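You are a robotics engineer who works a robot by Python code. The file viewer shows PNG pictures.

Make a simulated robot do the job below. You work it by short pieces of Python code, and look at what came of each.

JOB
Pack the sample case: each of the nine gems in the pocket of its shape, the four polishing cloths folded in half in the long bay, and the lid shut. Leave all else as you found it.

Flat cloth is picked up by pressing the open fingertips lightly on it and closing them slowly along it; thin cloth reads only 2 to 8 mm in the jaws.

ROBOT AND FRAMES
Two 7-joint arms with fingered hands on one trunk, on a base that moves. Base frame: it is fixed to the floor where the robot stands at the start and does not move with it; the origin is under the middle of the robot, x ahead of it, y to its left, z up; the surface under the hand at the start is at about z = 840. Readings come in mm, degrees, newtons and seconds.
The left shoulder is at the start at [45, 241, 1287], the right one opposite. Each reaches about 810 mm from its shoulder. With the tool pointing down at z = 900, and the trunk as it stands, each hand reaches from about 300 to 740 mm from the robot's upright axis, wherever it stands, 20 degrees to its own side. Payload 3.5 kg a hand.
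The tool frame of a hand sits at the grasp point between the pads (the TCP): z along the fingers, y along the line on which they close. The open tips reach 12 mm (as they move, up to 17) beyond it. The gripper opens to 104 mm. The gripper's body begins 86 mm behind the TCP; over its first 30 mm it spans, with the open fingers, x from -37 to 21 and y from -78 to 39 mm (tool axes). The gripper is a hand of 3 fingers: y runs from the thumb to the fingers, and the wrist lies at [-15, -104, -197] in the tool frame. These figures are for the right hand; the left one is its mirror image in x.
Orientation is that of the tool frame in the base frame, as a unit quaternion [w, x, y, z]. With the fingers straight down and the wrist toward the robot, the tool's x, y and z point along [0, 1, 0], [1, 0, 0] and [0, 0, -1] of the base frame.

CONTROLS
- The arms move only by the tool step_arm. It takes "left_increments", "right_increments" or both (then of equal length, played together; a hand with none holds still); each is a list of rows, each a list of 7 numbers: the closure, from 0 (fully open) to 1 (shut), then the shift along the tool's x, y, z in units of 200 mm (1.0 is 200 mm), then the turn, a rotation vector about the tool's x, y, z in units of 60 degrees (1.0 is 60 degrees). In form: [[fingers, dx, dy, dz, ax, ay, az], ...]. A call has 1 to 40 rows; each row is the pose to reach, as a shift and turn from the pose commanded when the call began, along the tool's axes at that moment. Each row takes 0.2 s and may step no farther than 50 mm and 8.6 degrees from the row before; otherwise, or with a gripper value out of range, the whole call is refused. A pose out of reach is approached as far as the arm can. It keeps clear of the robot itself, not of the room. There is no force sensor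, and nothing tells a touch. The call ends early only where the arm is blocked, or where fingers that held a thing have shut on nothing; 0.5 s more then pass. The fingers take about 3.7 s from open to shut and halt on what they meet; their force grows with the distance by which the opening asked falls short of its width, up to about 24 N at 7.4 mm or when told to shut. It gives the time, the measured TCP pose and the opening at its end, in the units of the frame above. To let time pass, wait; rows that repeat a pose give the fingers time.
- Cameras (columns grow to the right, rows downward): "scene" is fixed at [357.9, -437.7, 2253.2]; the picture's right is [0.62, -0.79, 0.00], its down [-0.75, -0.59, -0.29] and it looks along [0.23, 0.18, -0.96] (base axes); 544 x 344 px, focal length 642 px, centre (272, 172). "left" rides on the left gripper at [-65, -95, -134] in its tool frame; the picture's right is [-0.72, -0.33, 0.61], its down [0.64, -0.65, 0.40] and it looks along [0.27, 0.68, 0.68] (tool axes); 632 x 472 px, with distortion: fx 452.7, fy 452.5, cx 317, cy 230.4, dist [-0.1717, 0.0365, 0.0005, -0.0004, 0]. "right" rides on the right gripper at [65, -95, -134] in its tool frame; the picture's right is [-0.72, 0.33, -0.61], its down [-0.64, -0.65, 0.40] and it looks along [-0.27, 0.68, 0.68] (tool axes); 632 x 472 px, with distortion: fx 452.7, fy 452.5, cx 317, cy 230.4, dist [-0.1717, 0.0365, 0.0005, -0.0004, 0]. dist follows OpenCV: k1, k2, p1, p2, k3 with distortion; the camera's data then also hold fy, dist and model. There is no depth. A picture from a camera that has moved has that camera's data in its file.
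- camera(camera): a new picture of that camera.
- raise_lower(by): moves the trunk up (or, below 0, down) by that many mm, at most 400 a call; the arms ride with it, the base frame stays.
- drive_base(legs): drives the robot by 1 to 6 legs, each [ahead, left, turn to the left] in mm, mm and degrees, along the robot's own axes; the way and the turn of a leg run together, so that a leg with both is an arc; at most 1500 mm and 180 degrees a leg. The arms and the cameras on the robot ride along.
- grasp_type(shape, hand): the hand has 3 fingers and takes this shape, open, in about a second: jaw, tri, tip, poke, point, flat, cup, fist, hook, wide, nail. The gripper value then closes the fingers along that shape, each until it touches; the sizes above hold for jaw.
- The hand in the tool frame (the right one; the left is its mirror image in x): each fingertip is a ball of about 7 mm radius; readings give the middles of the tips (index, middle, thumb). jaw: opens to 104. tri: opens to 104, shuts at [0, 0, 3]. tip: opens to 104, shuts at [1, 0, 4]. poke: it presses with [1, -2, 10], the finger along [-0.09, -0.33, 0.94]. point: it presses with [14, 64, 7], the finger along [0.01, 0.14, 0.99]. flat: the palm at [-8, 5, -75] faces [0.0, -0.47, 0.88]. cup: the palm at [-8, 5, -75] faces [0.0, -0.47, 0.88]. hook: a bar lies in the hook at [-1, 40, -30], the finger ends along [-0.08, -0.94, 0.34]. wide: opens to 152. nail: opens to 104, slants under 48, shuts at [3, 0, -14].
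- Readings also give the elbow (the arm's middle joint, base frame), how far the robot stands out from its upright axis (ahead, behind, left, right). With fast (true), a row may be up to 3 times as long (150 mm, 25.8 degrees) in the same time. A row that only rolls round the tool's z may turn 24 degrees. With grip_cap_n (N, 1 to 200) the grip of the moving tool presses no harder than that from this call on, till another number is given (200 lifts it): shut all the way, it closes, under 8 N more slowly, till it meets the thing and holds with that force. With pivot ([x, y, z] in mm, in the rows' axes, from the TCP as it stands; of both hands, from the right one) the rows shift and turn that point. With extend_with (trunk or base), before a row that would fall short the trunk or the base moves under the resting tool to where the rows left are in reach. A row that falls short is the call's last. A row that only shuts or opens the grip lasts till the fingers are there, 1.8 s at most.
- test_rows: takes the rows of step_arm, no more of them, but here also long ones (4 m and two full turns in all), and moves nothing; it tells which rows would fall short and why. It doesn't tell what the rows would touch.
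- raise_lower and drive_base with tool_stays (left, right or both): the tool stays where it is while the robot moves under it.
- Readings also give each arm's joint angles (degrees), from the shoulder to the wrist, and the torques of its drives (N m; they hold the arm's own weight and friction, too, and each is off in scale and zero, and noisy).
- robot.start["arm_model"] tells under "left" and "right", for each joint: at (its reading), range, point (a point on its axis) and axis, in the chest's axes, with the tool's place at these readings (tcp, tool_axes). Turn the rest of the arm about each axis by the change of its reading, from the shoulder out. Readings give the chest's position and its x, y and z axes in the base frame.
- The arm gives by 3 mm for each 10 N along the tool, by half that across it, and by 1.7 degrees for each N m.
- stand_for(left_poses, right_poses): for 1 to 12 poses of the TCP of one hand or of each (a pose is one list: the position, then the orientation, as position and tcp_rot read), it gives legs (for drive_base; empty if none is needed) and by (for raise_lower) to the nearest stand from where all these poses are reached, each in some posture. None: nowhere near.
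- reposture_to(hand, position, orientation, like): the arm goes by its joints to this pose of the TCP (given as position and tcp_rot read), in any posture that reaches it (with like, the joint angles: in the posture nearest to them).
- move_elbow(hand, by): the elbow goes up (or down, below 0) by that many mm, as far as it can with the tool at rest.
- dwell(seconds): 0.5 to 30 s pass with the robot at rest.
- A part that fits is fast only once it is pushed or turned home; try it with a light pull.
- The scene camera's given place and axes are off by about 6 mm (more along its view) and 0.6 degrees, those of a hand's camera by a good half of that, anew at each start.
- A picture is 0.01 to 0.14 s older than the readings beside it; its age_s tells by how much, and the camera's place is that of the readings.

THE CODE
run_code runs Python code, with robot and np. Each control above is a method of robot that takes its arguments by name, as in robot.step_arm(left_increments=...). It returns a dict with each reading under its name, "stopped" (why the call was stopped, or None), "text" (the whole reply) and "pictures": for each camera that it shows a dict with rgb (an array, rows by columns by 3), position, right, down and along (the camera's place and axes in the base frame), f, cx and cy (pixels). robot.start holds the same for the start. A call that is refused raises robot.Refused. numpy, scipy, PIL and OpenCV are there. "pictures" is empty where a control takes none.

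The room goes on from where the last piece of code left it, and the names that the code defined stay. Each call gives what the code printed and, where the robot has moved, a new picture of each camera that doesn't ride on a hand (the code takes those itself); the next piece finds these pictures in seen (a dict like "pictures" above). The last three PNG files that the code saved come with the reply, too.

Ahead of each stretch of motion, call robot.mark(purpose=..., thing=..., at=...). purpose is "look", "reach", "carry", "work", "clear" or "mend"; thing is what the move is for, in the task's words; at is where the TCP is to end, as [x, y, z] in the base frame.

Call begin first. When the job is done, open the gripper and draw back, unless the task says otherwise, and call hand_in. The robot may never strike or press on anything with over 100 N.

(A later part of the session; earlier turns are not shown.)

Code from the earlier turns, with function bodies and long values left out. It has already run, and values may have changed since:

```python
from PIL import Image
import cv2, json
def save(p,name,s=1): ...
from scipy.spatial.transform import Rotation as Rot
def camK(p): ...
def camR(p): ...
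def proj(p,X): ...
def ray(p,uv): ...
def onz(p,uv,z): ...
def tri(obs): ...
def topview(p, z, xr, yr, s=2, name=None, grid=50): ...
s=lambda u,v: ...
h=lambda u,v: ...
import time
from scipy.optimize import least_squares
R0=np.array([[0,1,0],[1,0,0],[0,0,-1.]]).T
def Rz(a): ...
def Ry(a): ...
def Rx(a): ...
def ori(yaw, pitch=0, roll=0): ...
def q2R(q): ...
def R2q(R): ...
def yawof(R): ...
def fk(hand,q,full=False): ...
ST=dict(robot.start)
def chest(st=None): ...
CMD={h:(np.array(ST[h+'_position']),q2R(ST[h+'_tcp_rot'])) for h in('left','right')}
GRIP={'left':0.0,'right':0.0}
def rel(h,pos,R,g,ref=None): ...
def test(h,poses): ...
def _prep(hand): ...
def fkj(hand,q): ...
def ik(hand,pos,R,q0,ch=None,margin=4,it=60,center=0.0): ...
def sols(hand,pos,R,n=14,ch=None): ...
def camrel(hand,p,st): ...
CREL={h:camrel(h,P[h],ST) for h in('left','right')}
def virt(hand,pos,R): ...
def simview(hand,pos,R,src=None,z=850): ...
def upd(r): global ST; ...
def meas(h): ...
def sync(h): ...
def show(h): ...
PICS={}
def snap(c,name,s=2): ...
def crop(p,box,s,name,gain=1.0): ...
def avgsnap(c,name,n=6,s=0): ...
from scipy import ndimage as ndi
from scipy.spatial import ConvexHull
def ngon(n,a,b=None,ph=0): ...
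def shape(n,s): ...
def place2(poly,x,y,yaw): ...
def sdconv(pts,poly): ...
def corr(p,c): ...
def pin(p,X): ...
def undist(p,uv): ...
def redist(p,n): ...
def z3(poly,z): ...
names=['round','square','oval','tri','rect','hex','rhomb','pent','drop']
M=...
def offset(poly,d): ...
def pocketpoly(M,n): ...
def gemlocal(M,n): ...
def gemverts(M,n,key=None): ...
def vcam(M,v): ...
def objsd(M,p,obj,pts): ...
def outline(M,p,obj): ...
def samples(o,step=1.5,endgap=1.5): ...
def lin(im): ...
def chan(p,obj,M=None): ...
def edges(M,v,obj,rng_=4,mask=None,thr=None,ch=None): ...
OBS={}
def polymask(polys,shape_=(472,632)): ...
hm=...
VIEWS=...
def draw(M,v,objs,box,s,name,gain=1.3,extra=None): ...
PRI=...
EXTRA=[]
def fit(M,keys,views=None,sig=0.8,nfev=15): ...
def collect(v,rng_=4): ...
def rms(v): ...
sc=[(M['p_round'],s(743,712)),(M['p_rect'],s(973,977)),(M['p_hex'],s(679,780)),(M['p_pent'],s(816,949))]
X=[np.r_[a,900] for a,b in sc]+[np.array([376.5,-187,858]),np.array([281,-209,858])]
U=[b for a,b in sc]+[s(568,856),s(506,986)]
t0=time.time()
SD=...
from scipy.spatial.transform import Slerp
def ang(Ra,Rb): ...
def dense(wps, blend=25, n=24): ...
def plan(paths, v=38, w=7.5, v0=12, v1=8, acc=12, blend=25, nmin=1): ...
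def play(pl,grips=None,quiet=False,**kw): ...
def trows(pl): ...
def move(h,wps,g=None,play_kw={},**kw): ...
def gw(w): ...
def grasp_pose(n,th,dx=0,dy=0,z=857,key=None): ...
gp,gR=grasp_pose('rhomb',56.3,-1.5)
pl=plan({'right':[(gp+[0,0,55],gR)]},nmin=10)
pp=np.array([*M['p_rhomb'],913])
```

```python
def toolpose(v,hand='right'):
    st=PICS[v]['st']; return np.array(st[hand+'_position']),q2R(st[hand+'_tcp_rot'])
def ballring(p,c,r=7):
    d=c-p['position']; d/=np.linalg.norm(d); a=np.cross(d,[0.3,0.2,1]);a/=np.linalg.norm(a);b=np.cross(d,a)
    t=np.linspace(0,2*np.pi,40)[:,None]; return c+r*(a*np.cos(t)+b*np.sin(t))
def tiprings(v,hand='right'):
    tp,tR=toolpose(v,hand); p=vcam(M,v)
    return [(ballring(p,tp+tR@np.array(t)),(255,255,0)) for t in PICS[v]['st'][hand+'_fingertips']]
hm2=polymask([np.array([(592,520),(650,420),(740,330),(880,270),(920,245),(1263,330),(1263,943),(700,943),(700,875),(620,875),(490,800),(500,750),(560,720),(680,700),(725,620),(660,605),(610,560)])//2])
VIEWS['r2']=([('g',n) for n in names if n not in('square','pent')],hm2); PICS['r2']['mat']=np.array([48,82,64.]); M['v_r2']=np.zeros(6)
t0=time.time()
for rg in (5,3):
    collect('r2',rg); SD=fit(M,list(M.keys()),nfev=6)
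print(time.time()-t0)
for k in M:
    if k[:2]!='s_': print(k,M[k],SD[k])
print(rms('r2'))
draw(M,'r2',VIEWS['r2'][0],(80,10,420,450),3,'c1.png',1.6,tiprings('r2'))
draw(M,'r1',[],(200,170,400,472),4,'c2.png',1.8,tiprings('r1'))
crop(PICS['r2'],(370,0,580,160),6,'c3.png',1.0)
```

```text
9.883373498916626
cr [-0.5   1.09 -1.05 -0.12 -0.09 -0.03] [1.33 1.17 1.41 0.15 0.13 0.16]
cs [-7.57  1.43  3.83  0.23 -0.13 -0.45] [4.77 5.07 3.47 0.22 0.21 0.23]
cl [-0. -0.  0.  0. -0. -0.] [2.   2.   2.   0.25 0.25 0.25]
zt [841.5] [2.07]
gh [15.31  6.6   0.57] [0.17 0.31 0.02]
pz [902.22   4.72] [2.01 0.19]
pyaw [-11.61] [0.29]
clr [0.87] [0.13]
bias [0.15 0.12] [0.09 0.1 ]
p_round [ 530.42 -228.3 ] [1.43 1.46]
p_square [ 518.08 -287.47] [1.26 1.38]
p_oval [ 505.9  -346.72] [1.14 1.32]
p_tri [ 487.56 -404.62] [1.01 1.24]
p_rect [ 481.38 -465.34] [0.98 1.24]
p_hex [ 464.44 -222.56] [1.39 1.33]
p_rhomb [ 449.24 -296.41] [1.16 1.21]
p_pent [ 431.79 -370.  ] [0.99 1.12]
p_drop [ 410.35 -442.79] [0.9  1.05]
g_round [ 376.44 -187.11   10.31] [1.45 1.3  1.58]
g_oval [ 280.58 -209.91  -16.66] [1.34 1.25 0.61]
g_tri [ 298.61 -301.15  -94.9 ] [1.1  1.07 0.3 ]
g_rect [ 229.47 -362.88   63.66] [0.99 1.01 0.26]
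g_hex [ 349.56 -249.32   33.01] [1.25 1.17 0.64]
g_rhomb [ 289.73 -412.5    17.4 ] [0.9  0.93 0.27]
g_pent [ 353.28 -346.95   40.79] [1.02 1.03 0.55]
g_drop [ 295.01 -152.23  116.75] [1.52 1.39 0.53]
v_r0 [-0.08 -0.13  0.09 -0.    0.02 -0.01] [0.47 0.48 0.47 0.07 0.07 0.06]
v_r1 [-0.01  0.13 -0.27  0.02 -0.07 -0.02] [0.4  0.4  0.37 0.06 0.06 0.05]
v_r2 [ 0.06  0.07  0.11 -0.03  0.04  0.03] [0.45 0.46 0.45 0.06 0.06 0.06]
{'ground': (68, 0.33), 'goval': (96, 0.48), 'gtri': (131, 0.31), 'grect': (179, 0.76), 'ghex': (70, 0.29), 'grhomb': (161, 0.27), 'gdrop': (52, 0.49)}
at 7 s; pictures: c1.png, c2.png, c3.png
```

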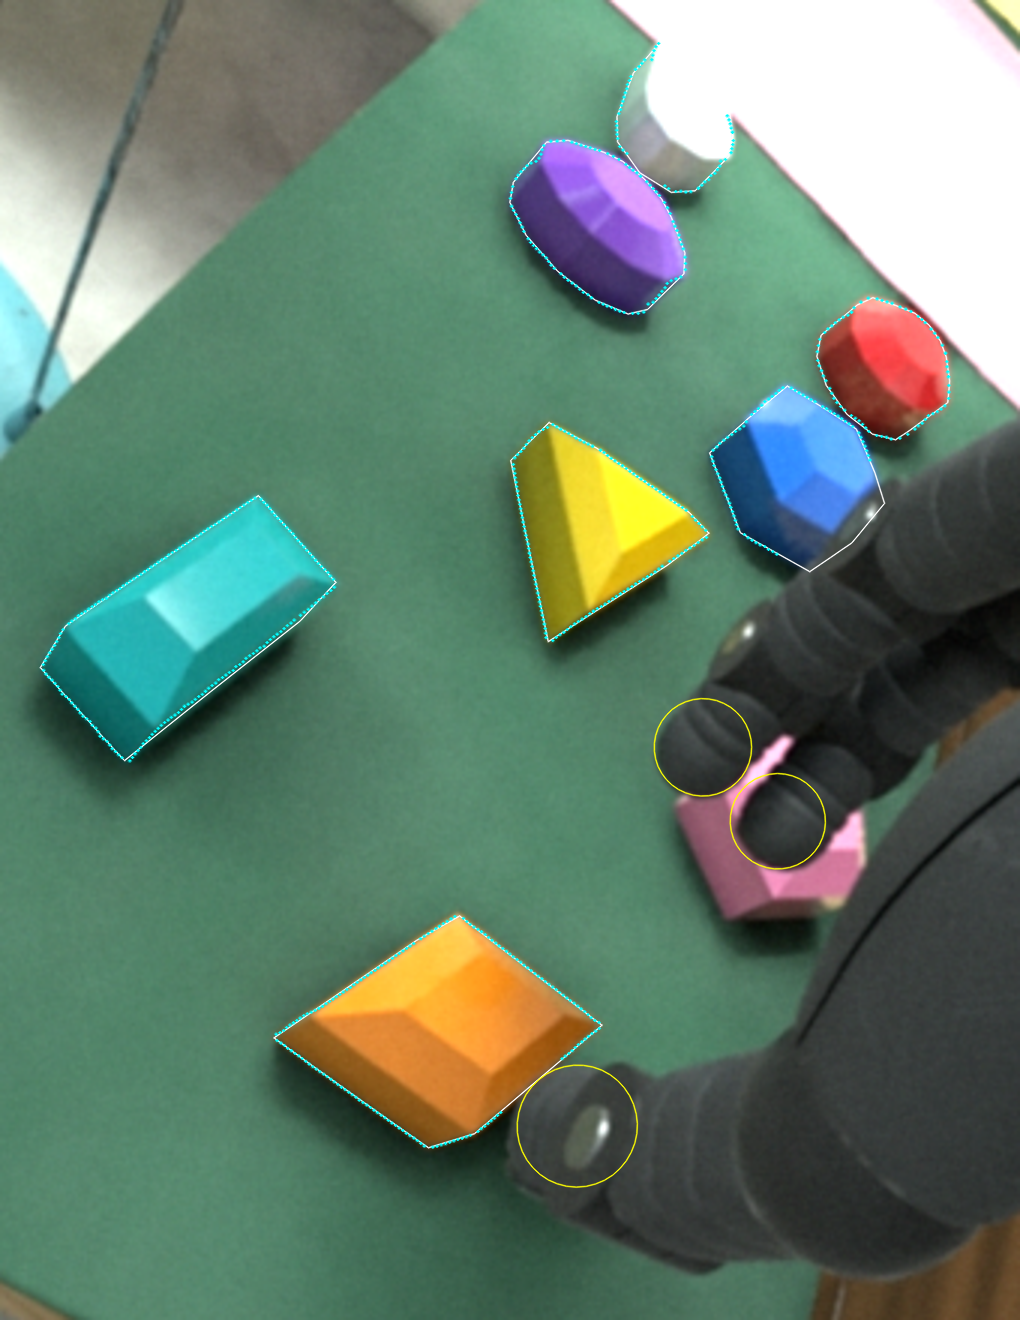

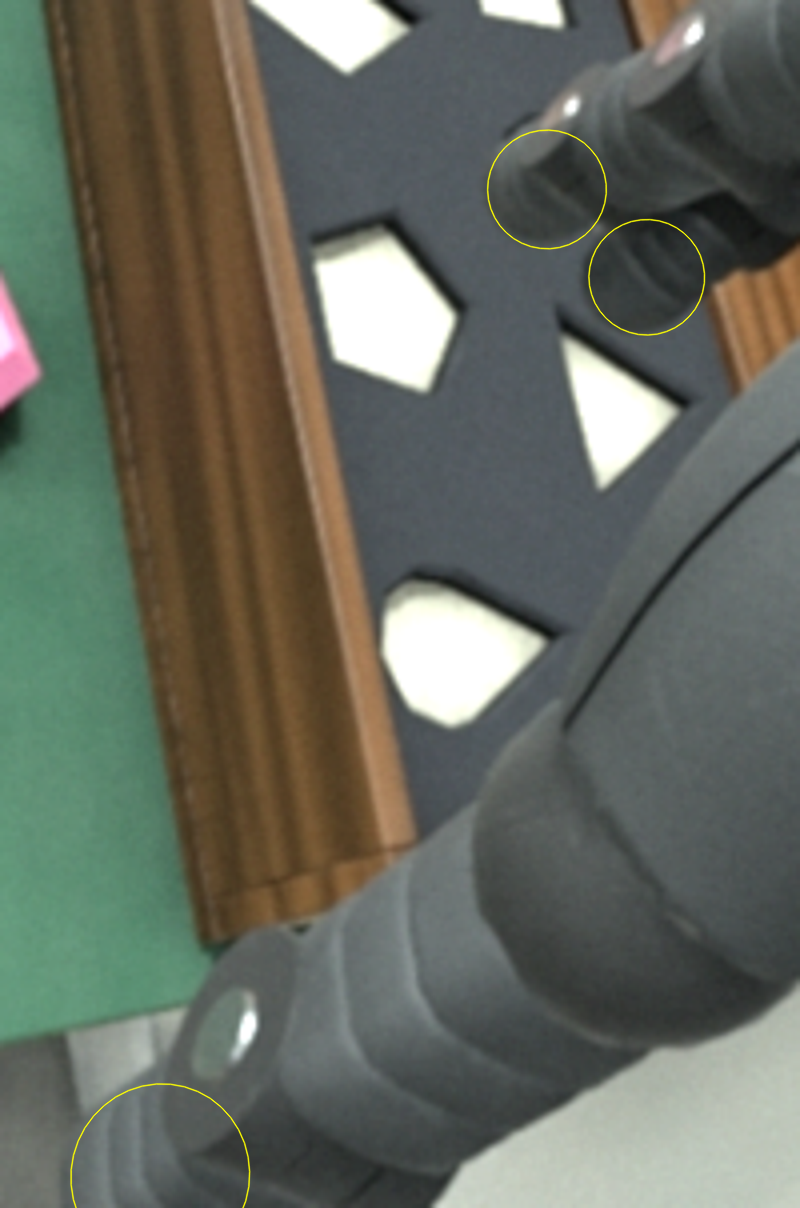

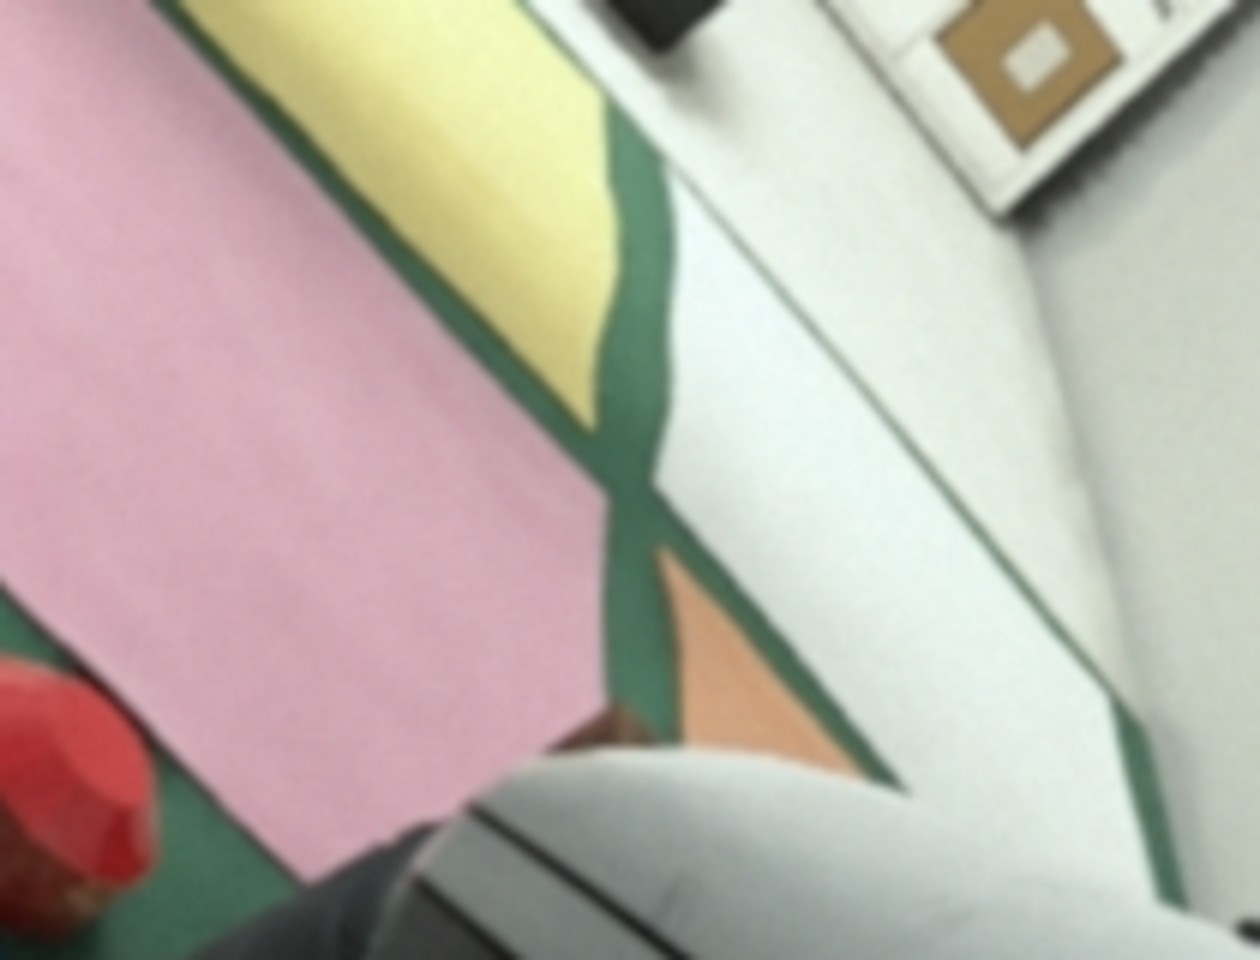

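```python
a=topview(vcam(M,'r2'),841,(120,460),(-520,0),2.5,'c1.png'); 
topview(vcam(M,'s1'),841,(150,950),(-600,500),1.3,'c2.png');
```

```text
at 7 s; pictures: c1.png, c2.png
```

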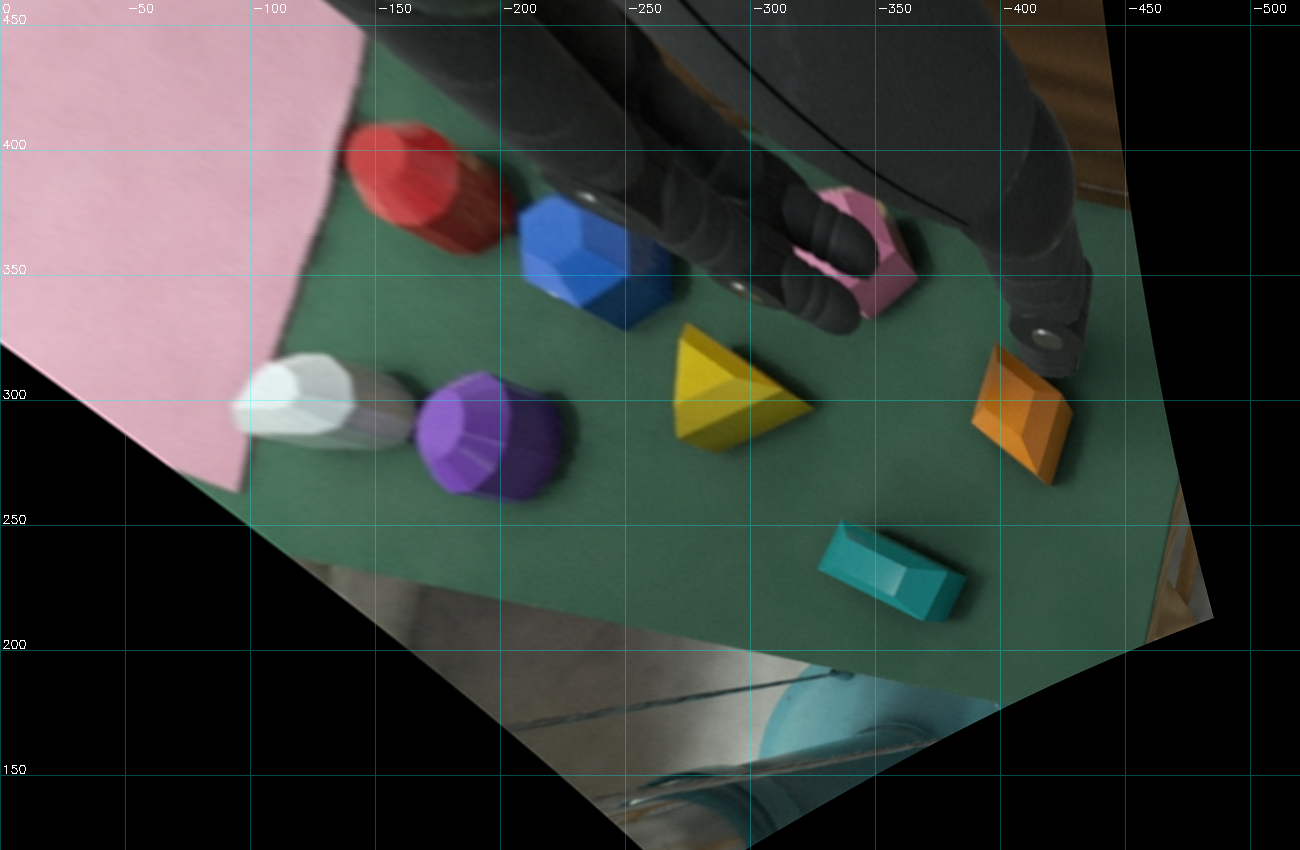

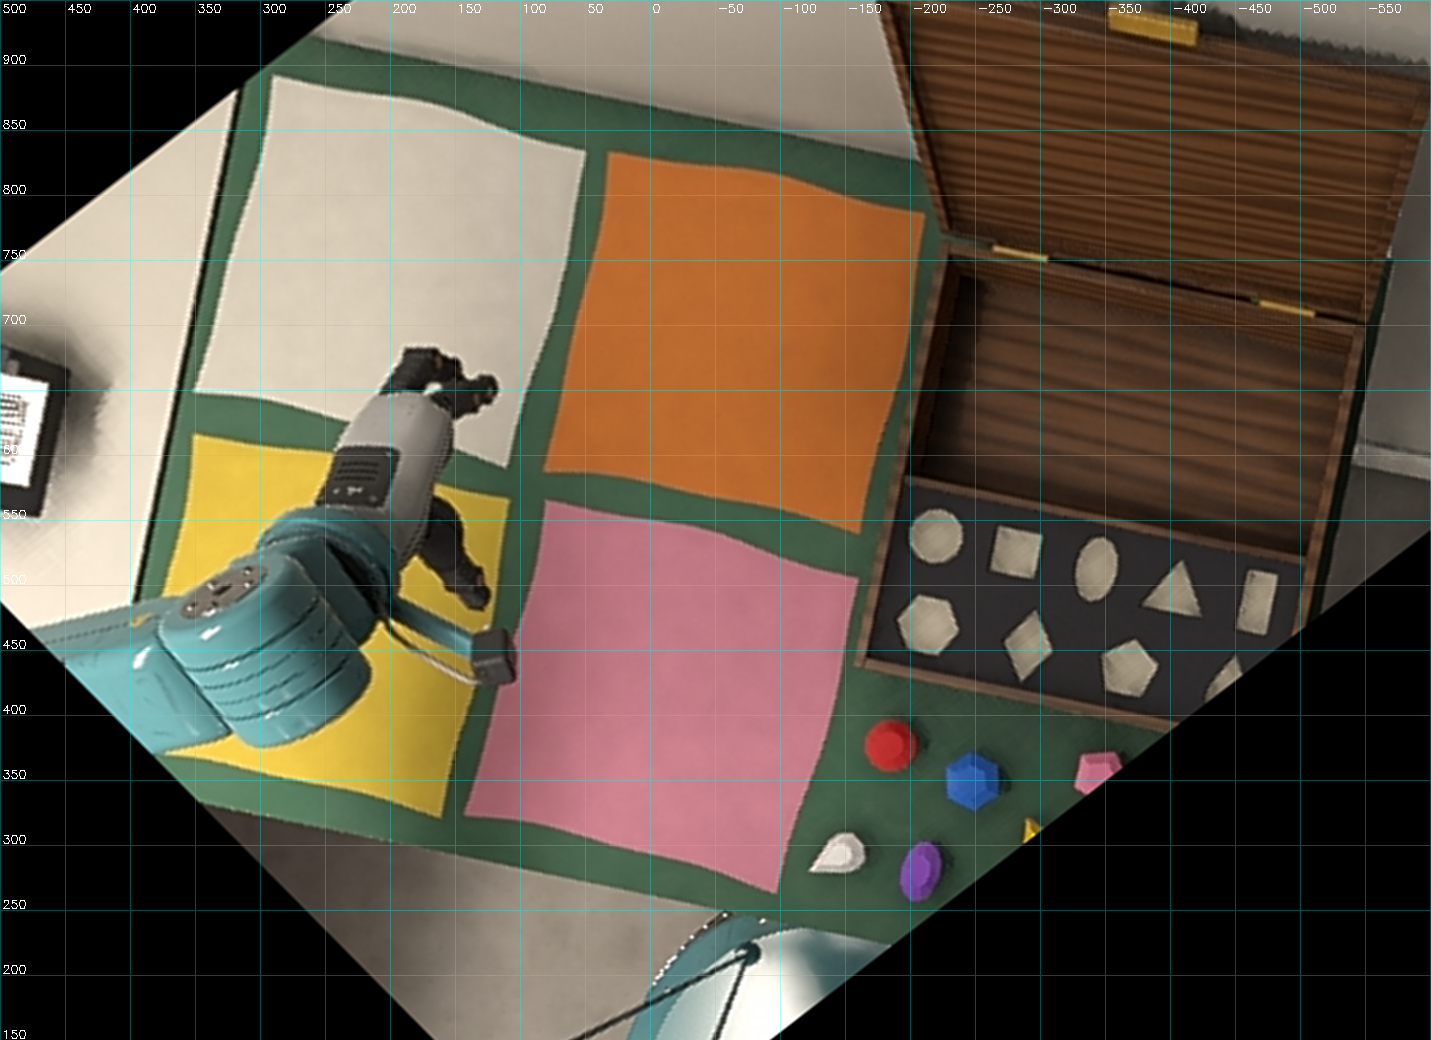

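```python
gp,gR=grasp_pose('rhomb',56.3,-1.5,z=857.3)
move('right',[(gp,gR)],v=25,v1=6)
r=play({'right':[(gp,gR)]},{'right':1.0},grip_cap_n=8)
p=avgsnap('right','r3',3,2)
```

```text
right t=8.4 pos [ 291.3 -412.6  856.7] yaw 73.6 z-axis [   0.     0.2 -100. ] w 44.5 q [  43.   86.  -84.   97.  134.  -39. -101.] stopped: None
   err [ 0.1  0.3 -0.6] 0.2 deg tips [[5.6, 29.9, 4.4], [-10.5, 29.0, 4.9], [-0.3, -29.5, 3.0]]
right t=10.1 pos [ 291.4 -412.8  857. ] yaw 73.4 z-axis [   0.    0. -100.] w 26.2 q [  43.   86.  -84.   97.  134.  -39. -101.] stopped: None
   err [ 0.2  0.1 -0.3] 0.3 deg tips [[6.6, 19.0, 3.5], [-10.8, 17.4, 3.4], [1.7, -21.2, 2.5]]
at 10 s; pictures: scene, r3.png
```

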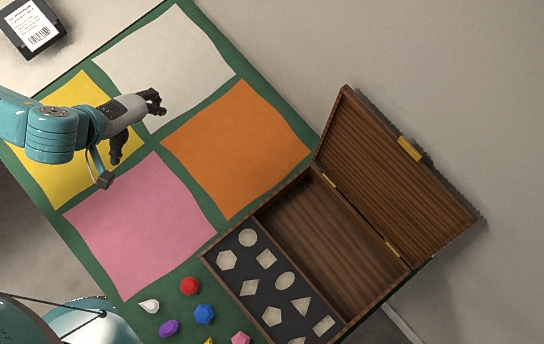

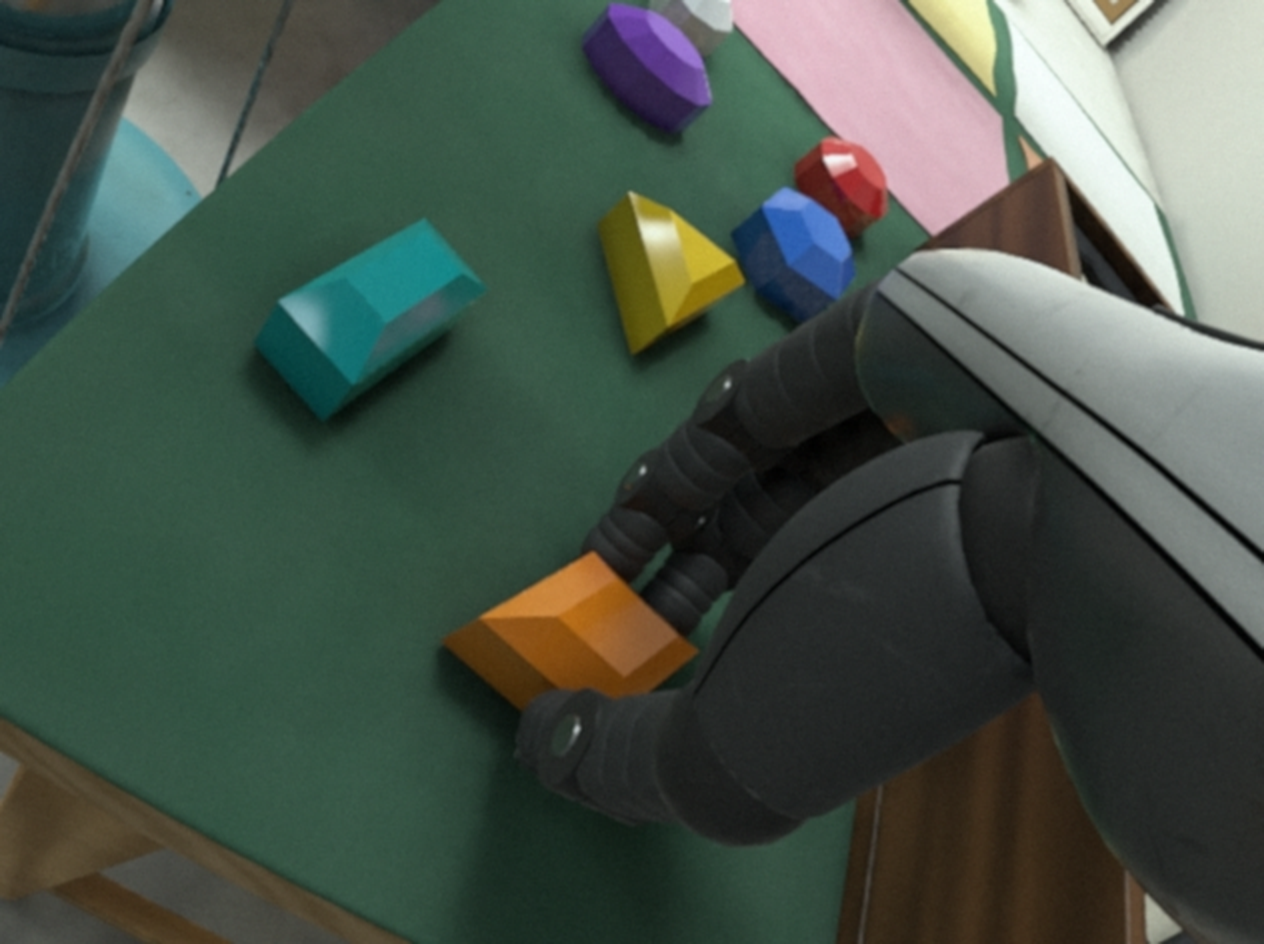

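```python
for v in ('r1','r2','r3'):
    p=PICS[v]; tp,tR=toolpose(v); cp_,cR_=p['cmd']['right']
    print(v,'vs meas',tR.T@(p['position']-tp),'vs cmd',cR_.T@(p['position']-cp_), np.degrees(Rot.from_matrix((camR(p)@tR).T@CREL['right'][1]).as_rotvec()), np.degrees(Rot.from_matrix((camR(p)@cR_).T@CREL['right'][1]).as_rotvec()))
def topo(k):
    F=[list(range(k))[::-1]]+[[i,(i+1)%k,k+(i+1)%k,k+i] for i in range(k)]+[[k+i,k+(i+1)%k,2*k+(i+1)%k,2*k+i] for i in range(k)]+[list(range(2*k,3*k))]
    E={}
    for fi,f in enumerate(F):
        for a,b in zip(f,f[1:]+f[:1]): E.setdefault((min(a,b),max(a,b)),[]).append(fi)
    return F,E
def rv(a): return cv2.Rodrigues(np.radians(np.array(a,float)))[0]
# camera-to-tool: nominal
NOM={'right':np.array([65.4,-94.7,-133.8]),'left':np.array([-65.4,-95.,-134.5])}
def toolfromcam(p,hand):
    R=camR(p).T@CREL[hand][1]; return p['position']-R@NOM[hand],R
def vtool(M,v):
    hand='right' if v[0]=='r' else 'left'
    return toolfromcam(corr(PICS[v],M.get('v_'+v,np.zeros(6))),hand)
def gempose(M,v,n,key):
    g=M[key]
    if key[0]=='g': return np.array([g[0],g[1],M['zt'][0]]),Rz(g[2])
    if key[0]=='q': return np.array([g[0],g[1],M['pz'][0]-M['pz'][1]]),Rz(g[2])
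    if key[0]=='f': return g[:3],rv([g[3],g[4],0])@Rz(g[5])
    tp,tR=vtool(M,v); return tp+tR@g[:3],tR@R0.T@rv([g[3],g[4],0])@Rz(g[5])
def gemworld(M,v,n,key):
    t,R=gempose(M,v,n,key); return gemlocal(M,n)@R.T+t
def visedges(V,p,minang=12):
    F,E=topo(len(V)//3); N=[];vis=[]
    for f in F:
        nn=np.cross(V[f[1]]-V[f[0]],V[f[2]]-V[f[1]]); nn/=np.linalg.norm(nn); d=p['position']-V[f].mean(0); N.append(nn); vis.append(nn@d/np.linalg.norm(d))
    out=[]
    for e,(f1,f2) in E.items():
        a,b=vis[f1],vis[f2]
        if max(a,b)<0: continue
        if min(a,b)<0: out.append((e,True))
        elif min(a,b)>0.2: out.append((e,False))
    return out
def fedges(M,v,n,key,rng_=3,mask=None,thr=0.015):
    p=vcam(M,v); V=gemworld(M,v,n,key); U=pin(p,V); im=np.array(PICS[v]['rgb'],float)/255; H,W=im.shape[:2]
    ts=np.arange(-rng_-1,rng_+1.01,0.25); out=[]
    for (a,b),sil in visedges(V,p):
        L=np.linalg.norm(U[b]-U[a])
        if L<8: continue
        t=(U[b]-U[a])/L; nr=np.array([t[1],-t[0]]); ss=np.arange(3.5,L-3.5,2.0)
        if not len(ss): continue
        P_=U[a]+ss[:,None]*t; g2=0; 
        uvs=[redist(p,(P_[:,None]+o*t+nr*ts[None,:,None]).reshape(-1,2)).reshape(len(ss),len(ts),2) for o in(-1,0,1)]
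        for c in range(3):
            val=sum(ndi.map_coordinates(im[...,c],[uv[...,1],uv[...,0]],order=1,mode='nearest') for uv in uvs)/3
            g2=g2+(ndi.gaussian_filter1d(val,2.5,axis=1,order=1,mode='nearest')*4)**2
        g=np.sqrt(g2); uv=uvs[1]
        for i in range(len(ss)):
            if uv[i,:,0].min()<1 or uv[i,:,0].max()>W-2 or uv[i,:,1].min()<1 or uv[i,:,1].max()>H-2: continue
            if mask is not None and mask[uv[i,:,1].round().astype(int),uv[i,:,0].round().astype(int)].any(): continue
            gi=g[i]; pk=[k for k in range(4,len(ts)-4) if gi[k]>=gi[k-1] and gi[k]>gi[k+1] and gi[k]>thr]
            if not pk: continue
            k=max(pk,key=lambda k:gi[k]*np.exp(-0.5*(ts[k]/rng_)**2))
            d=0.5*(gi[k-1]-gi[k+1])/(gi[k-1]-2*gi[k]+gi[k+1])
            out.append([*(P_[i]+nr*(ts[k]+0.25*d)),a,b])
    return np.array(out).reshape(-1,4)
_objsd=objsd
def objsd(M,p,obj,pts):
    if obj[0]!='e': return _objsd(M,p,obj,pts)
    U=pin(p,gemworld(M,obj[3],obj[1],obj[2])); a=U[pts[:,2].astype(int)]; b=U[pts[:,3].astype(int)]
    t=b-a; t/=np.linalg.norm(t,axis=1)[:,None]; d=pts[:,:2]-a
    return d[:,0]*t[:,1]-d[:,1]*t[:,0]
def collect(v,rng_=4):
    objs,mask=VIEWS[v]
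    for k in [k for k in OBS if k[0]==v]: del OBS[k]
    for o in objs: OBS[v,o]=fedges(M,v,o[1],o[2],rng_,mask) if o[0]=='e' else edges(M,v,o,rng_,mask)
def draw(M,v,objs,box,s,name,gain=1.3,extra=None,dots=True,lines=True):
    p=vcam(M,v); im=np.clip(np.array(PICS[v]['rgb'])*float(gain),0,255).astype(np.uint8)
    im=np.array(Image.fromarray(im).crop(box).resize(((box[2]-box[0])*s,(box[3]-box[1])*s),Image.BICUBIC))
    T=lambda uv:(((uv+.5-box[:2])*s-.5)*8).round().astype(np.int32)
    for obj in objs:
        if obj[0]=='e':
            V=gemworld(M,v,obj[1],obj[2])
            for (a,b),sil in (visedges(V,p) if lines else []): cv2.polylines(im,[T(proj(p,np.linspace(V[a],V[b],5)))],False,(255,255,255),1,cv2.LINE_AA,3)
        else:
            o=outline(M,p,obj); o=np.concatenate([np.linspace(a,b,5) for a,b in zip(o,np.roll(o,-1,0))])
            cv2.polylines(im,[T(redist(p,o))],True,(255,0,0) if obj[0]=='p' else (255,255,255),1,cv2.LINE_AA,3)
        if dots and (v,obj) in OBS and len(OBS[v,obj]):
            for q in T(redist(p,OBS[v,obj][:,:2])): cv2.circle(im,tuple(int(x) for x in q),10,(0,255,255),-1,cv2.LINE_AA,3)
    for X,col in (extra or []): cv2.polylines(im,[T(proj(p,X))],True,col,1,cv2.LINE_AA,3)
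    if name: Image.fromarray(im).save(name)
    return im
def E(v,n,key=None): return ('e',n,key or 'g_'+n,v)
VIEWS['r1']=([('p',n) for n in names if n not in('oval','rect')]+[E('r1',n) for n in names if n!='square'],hm)
VIEWS['r2']=([E('r2',n) for n in names if n not in('square','pent')],hm2)
VIEWS['r0']=([('p',n) for n in names]+[E('r0','pent')],hm)
hm3=polymask([np.array([(700,660),(790,540),(770,320),(880,270),(920,245),(1263,330),(1263,943),(700,943),(620,835),(508,765),(512,705),(548,682),(690,680)])//2])
M['g_rhomb2']=M['g_rhomb']+[0,0,0]; M['v_r3']=np.zeros(6)
VIEWS['r3']=([E('r3',n) for n in ('rect','tri','hex','oval')]+[E('r3','rhomb','g_rhomb2')],hm3)
for rg in (6,4): collect('r3',rg); fit(M,['g_rhomb2','v_r3'],['r3'])
t0=time.time()
for rg in (3,2):
    for v in VIEWS: collect(v,rg)
    SD=fit(M,list(M.keys()),nfev=5)
print(time.time()-t0)
for k in M: print(k,M[k],SD[k])
for v in VIEWS: print(v,rms(v))
draw(M,'r3',VIEWS['r3'][0],(110,0,440,420),3,'c1.png',1.4,tiprings('r3'))
draw(M,'r2',VIEWS['r2'][0],(80,10,420,450),3,'c2.png',1.4)
```

```text
r1 vs meas [  65.34  -93.73 -133.52] vs cmd [  65.69  -93.98 -132.7 ] [ 0.18  0.01 -0.11] [0.03 0.21 0.1 ]
r2 vs meas [  64.42  -93.9  -133.67] vs cmd [  64.9  -94.2 -133.1] [ 0.15  0.04 -0.11] [ 0.03  0.06 -0.11]
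r3 vs meas [  64.5   -93.97 -133.5 ] vs cmd [  64.74  -93.5  -133.2 ] [ 0.07  0.04 -0.16] [0.07 0.04 0.09]
9.312627792358398
cr [-1.14 -0.33 -0.99 -0.06  0.03 -0.04] [1.28 1.09 1.37 0.14 0.11 0.15]
cs [-6.92 -0.73  1.98  0.25 -0.03 -0.42] [4.72 5.05 3.26 0.22 0.21 0.22]
cl [ 0. -0.  0. -0.  0. -0.] [2.   2.   2.   0.25 0.25 0.25]
zt [839.78] [1.95]
gh [15.02  7.19  0.55] [0.07 0.06 0.  ]
pz [900.34   4.8 ] [1.93 0.19]
pyaw [-11.56] [0.29]
clr [0.71] [0.11]
bias [ 0.09 -0.12] [0.09 0.08]
p_round [ 530.68 -225.89] [1.32 1.33]
p_square [ 518.37 -285.25] [1.15 1.26]
p_oval [ 506.23 -344.68] [1.02 1.21]
p_tri [ 487.87 -402.79] [0.89 1.14]
p_rect [ 481.71 -463.64] [0.86 1.14]
p_hex [ 464.54 -220.06] [1.29 1.18]
p_rhomb [ 449.4  -294.22] [1.06 1.08]
p_pent [ 431.96 -368.08] [0.89 1.01]
p_drop [ 410.5  -441.16] [0.79 0.94]
s_round [19.51 -0.  ] [  0.09 100.  ]
s_square [16.06 -0.  ] [  0.1 100. ]
s_oval [23.43 14.67] [0.09 0.1 ]
s_tri [25.18  0.  ] [  0.09 100.  ]
s_rect [22.   10.34] [0.07 0.04]
s_hex [22.61 -0.  ] [  0.09 100.  ]
s_rhomb [26.1  17.66] [0.1  0.07]
s_pent [21.71 -0.  ] [  0.08 100.  ]
s_drop [31.53 15.29 58.66] [0.34 0.1  1.59]
g_round [ 376.07 -184.67   14.93] [1.37 1.11 0.8 ]
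g_oval [ 279.82 -207.2   -16.61] [1.26 1.04 0.42]
g_tri [ 297.94 -298.94  -94.98] [1.   0.91 0.27]
g_rect [ 228.49 -361.     63.67] [0.88 0.87 0.24]
g_hex [ 349.02 -247.01   33.  ] [1.16 0.99 0.38]
g_rhomb [ 288.96 -410.92   17.4 ] [0.8  0.81 0.26]
g_pent [ 352.89 -344.98   40.82] [0.91 0.89 0.48]
g_drop [ 294.11 -149.68  116.13] [1.45 1.15 0.51]
v_r0 [-0.13 -0.13  0.14 -0.02  0.02  0.02] [0.47 0.47 0.46 0.07 0.07 0.06]
v_r1 [ 0.1   0.09 -0.22  0.02 -0.02 -0.01] [0.38 0.38 0.35 0.05 0.06 0.05]
v_r2 [-0.05 -0.18  0.05  0.01  0.01  0.01] [0.35 0.35 0.34 0.05 0.06 0.05]
g_rhomb2 [ 288.23 -412.25   13.06] [0.79 0.8  0.26]
v_r3 [ 0.    0.2  -0.04 -0.02  0.   -0.02] [0.37 0.36 0.36 0.05 0.06 0.05]
r0 {'pround': (61, 0.29), 'psquare': (73, 0.13), 'poval': (54, 0.14), 'ptri': (74, 0.14), 'prect': (69, 0.2), 'phex': (17, 0.11), 'prhomb': (84, 0.19), 'ppent': (82, 0.21), 'pdrop': (69, 0.27), 'epent': (57, 0.41)}
r1 {'pround': (38, 0.11), 'psquare': (55, 0.08), 'ptri': (49, 0.11), 'phex': (63, 0.14), 'prhomb': (65, 0.11), 'ppent': (72, 0.12), 'pdrop': (69, 0.22), 'eround': (68, 0.68), 'eoval': (112, 0.57), 'etri': (135, 0.3), 'erect': (166, 0.35), 'ehex': (114, 0.67), 'erhomb': (129, 0.37), 'epent': (117, 0.33), 'edrop': (101, 0.74)}
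s1 {'pround': (24, 0.11), 'psquare': (36, 0.09), 'poval': (20, 0.08), 'ptri': (39, 0.11), 'prect': (38, 0.13), 'phex': (36, 0.12), 'prhomb': (36, 0.14), 'ppent': (35, 0.13), 'pdrop': (12, 0.06), 'ground': (24, 0.24), 'ghex': (36, 0.12), 'gdrop': (26, 0.33), 'goval': (20, 0.22), 'gpent': (18, 0.2)}
r2 {'eround': (65, 0.72), 'eoval': (111, 0.7), 'etri': (149, 0.34), 'erect': (230, 0.5), 'ehex': (81, 0.27), 'erhomb': (220, 0.38), 'edrop': (65, 0.66)}
r3 {'erect': (239, 0.39), 'etri': (165, 0.47), 'ehex': (105, 0.36), 'eoval': (117, 0.34), 'erhomb': (193, 0.35)}
at 10 s; pictures: c1.png, c2.png
```

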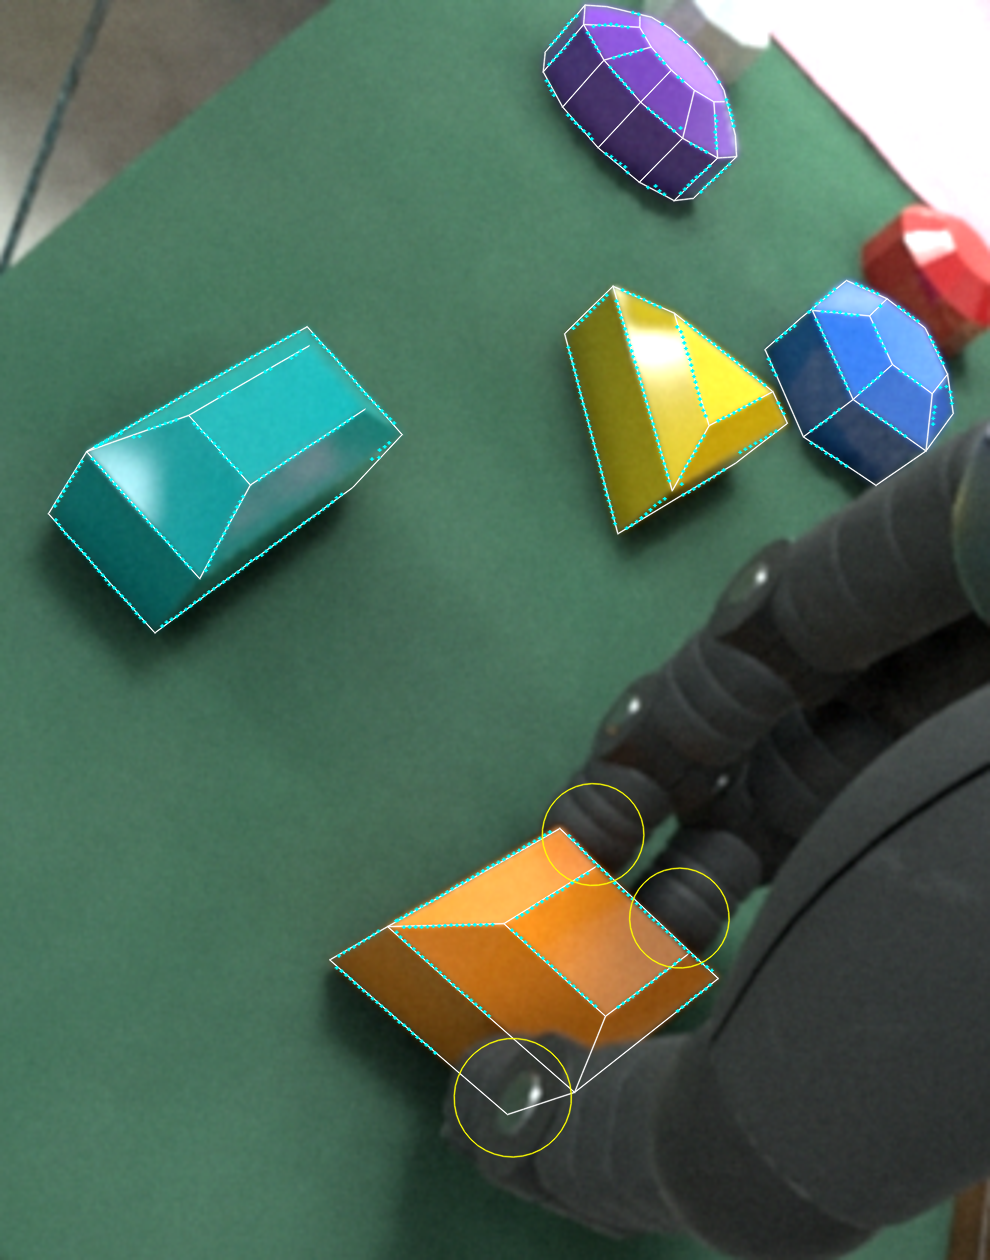

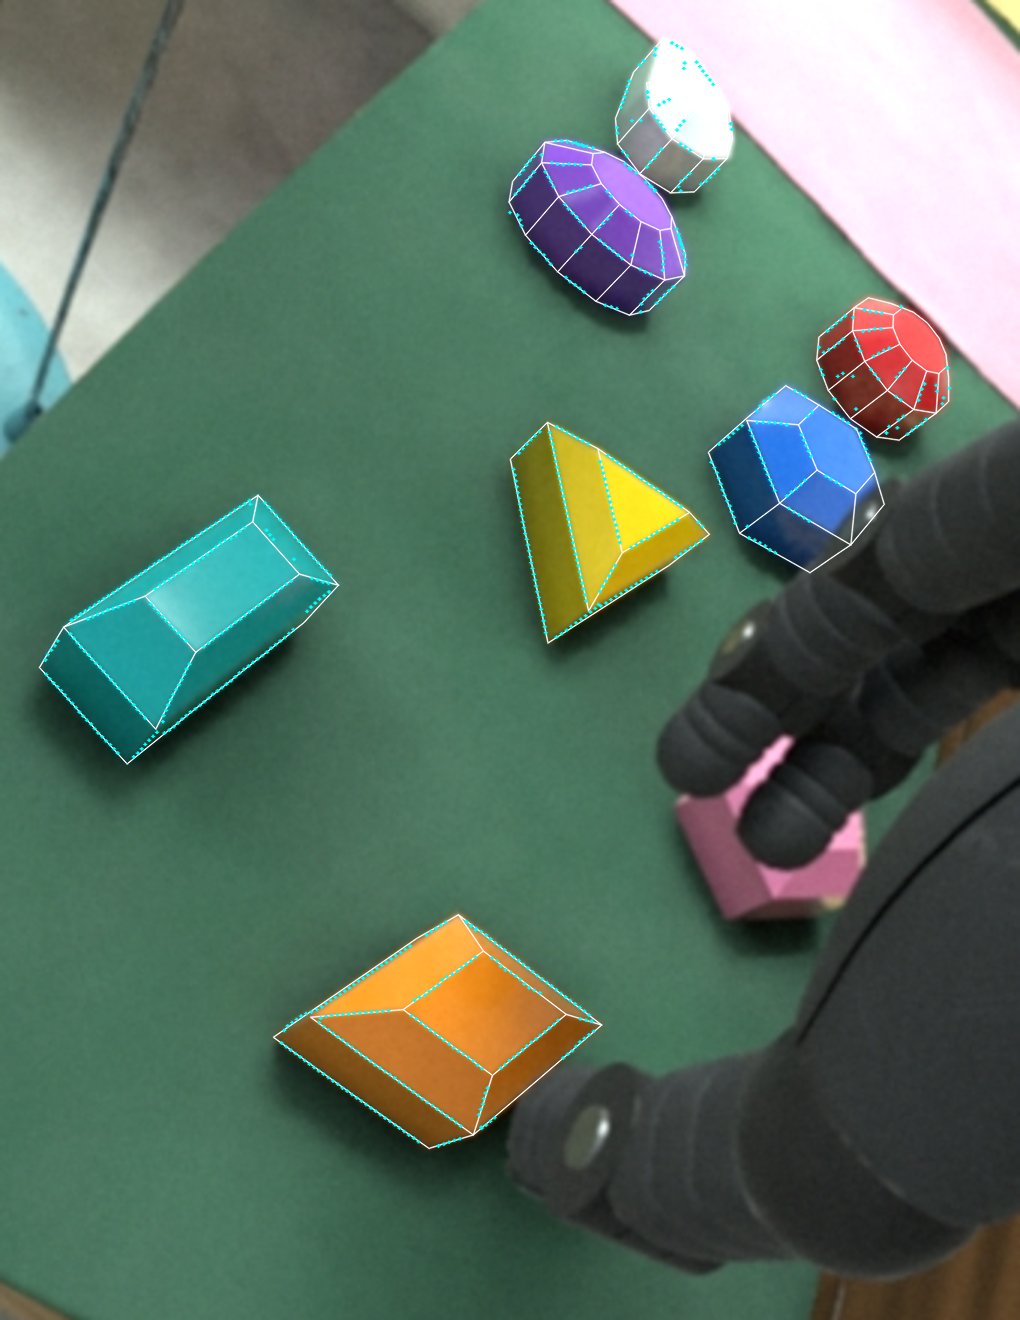

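```python
def inhand_from(v,n,key):
    t,R=gempose(M,v,n,key); tp,tR=vtool(M,v); Rl=R0@tR.T@R
    yaw=np.degrees(np.arctan2(Rl[1,0],Rl[0,0])); tl=np.degrees(cv2.Rodrigues(Rl@Rz(-yaw))[0].ravel())
    return np.r_[tR.T@(t-tp),tl[0],tl[1],yaw]
def place_pose(n,hkey,dz,sym=0,level=True):
    # tool pose that puts the gem's bottom dz above the pocket floor
    g=M[hkey]; Rl=R0.T@rv([g[3],g[4],0] if level else [0,0,0])@Rz(g[5])
    R=Rz(M['pyaw'][0]+sym)@Rl.T
    return np.array([*M['p_'+n],M['pz'][0]-M['pz'][1]+dz])-R@g[:3],R
M['h_rhomb']=inhand_from('r3','rhomb','g_rhomb2'); print(M['h_rhomb'])
pp,pR=place_pose('rhomb','h_rhomb',11); print(pp,yawof(pR))
def carry(pp,pR,ztop=972):
    p0,Rc=CMD['right']
    return move('right',[(np.r_[p0[:2],ztop],Rc),(np.r_[pp[:2],ztop],pR),(pp,pR)],blend=[45,30],v0=8,v1=6,acc=10,v=35)
robot.mark(purpose='carry',thing='rhombus gem',at=(pp-[0,0,10]).round().tolist())
carry(pp,pR)
p=avgsnap('right','r4',4,2)
```

```text
[  3.79  -0.98  16.72  -0.06  -0.05 -60.55]
[ 452.93 -295.97  923.25] 48.9806645914561
right t=13.2 pos [ 453.1 -295.8  923.4] yaw 49.1 z-axis [   0.1    0.2 -100. ] w 24.6 q [ 54.  67. -71. 101.  87. -40. -24.] stopped: None
   err [0.2 0.2 0.1] 0.2 deg tips [[6.6, 19.0, 3.5], [-10.8, 17.4, 3.4], [-0.1, -21.0, 2.8]]
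at 13 s; pictures: scene, r4.png
```

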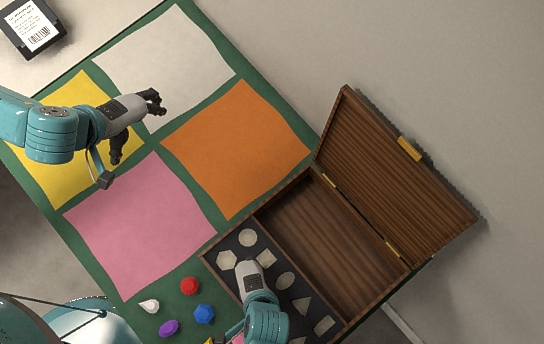

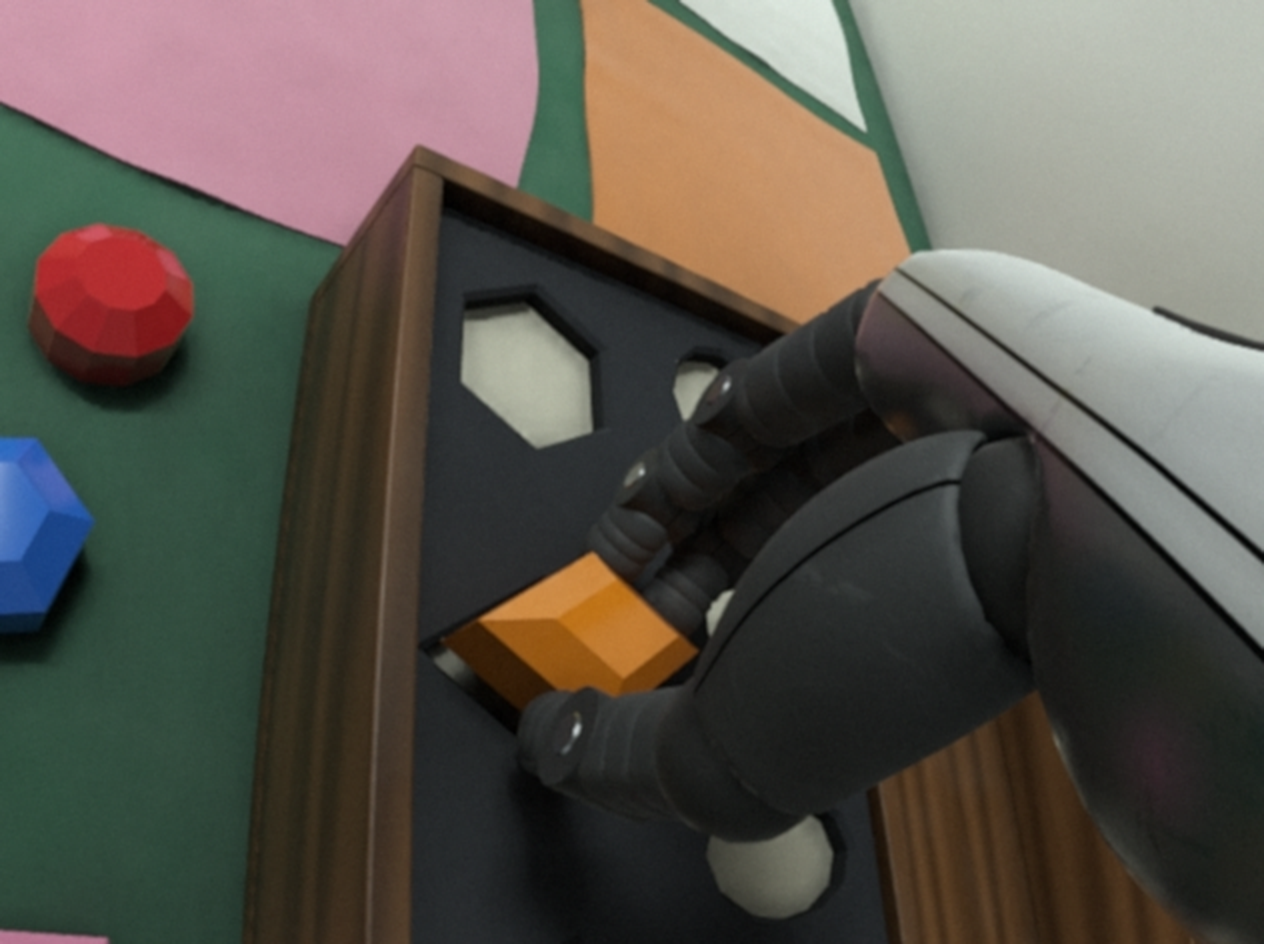

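```python
hm4=polymask([np.array([(700,660),(790,540),(770,320),(880,270),(920,245),(1263,330),(1263,943),(880,943),(870,800),(790,850),(690,845),(620,835),(508,765),(512,705),(548,682),(690,680)])//2])
M['v_r4']=np.zeros(6)
VIEWS['r4']=([('p','hex'),('p','oval'),E('r4','round'),E('r4','hex'),E('r4','rhomb','h_rhomb')],hm4)
# the gem lay flat on the table when gripped: weak tie of the in-hand pose to that
PRI['h_rhomb']=(M['h_rhomb'].copy(),np.array([1,1,0.4,1.5,1.5,3]))
t0=time.time()
for rg in (5,3,2):
    collect('r4',rg); SD=fit(M,list(M.keys()) if rg<5 else ['v_r4','h_rhomb'],nfev=5,views=None if rg<5 else ['r4'])
print(time.time()-t0)
for k in ('cr','zt','pz','pyaw','clr','bias','p_rhomb','p_hex','h_rhomb','v_r1','v_r2','v_r3','v_r4'): print(k,M[k],SD[k])
print(rms('r4'))
def report(v,n,key):
    t,R=gempose(M,v,n,key); yaw=np.degrees(np.arctan2(R[1,0],R[0,0]))
    print('gem-pocket dxy',t[:2]-M['p_'+n],'bottom over foam %.1f'%(t[2]-M['pz'][0]),'dyaw %.1f'%(yaw-M['pyaw'][0]),'tilt',np.degrees(R[:2,2]))
    return t,R
t,R=report('r4','rhomb','h_rhomb')
def pk(n): return [(z3(pocketpoly(M,n),M['pz'][0]),(255,0,0))]
draw(M,'r4',VIEWS['r4'][0],(0,100,440,472),3,'c1.png',1.8,pk('rhomb')+pk('hex'))
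draw(M,'r4',[],(190,260,370,400),7,'c2.png',3.0,pk('rhomb'));
```

```text
10.20245623588562
cr [-1.19 -0.35 -0.96 -0.01 -0.03 -0.1 ] [0.56 0.68 0.66 0.1  0.08 0.11]
zt [840.01] [0.6]
pz [900.53   4.86] [0.64 0.15]
pyaw [-11.73] [0.22]
clr [0.62] [0.09]
bias [ 0.16 -0.12] [0.07 0.08]
p_rhomb [ 449.81 -294.76] [0.78 0.73]
p_hex [ 465.09 -220.63] [0.91 0.79]
h_rhomb [  3.71  -1.11  16.72   0.64  -0.61 -60.05] [0.61 0.62 0.39 0.24 0.22 0.23]
v_r1 [ 0.12  0.08 -0.19  0.02 -0.03 -0.02] [0.36 0.36 0.33 0.05 0.05 0.04]
v_r2 [ 0.01 -0.14  0.04  0.02  0.01  0.  ] [0.33 0.33 0.3  0.05 0.05 0.05]
v_r3 [ 0.1   0.21 -0.03 -0.01  0.   -0.03] [0.35 0.33 0.32 0.05 0.06 0.05]
v_r4 [-0.25  0.02 -0.   -0.02  0.02  0.02] [0.38 0.39 0.37 0.06 0.07 0.05]
{'phex': (140, 0.13), 'poval': (72, 0.12), 'eround': (262, 0.58), 'ehex': (138, 0.37), 'erhomb': (192, 0.23)}
gem-pocket dxy [-0.01  1.19] bottom over foam 5.5 dyaw 1.0 tilt [ 0.16 -0.87]
at 13 s; pictures: c1.png, c2.png
```

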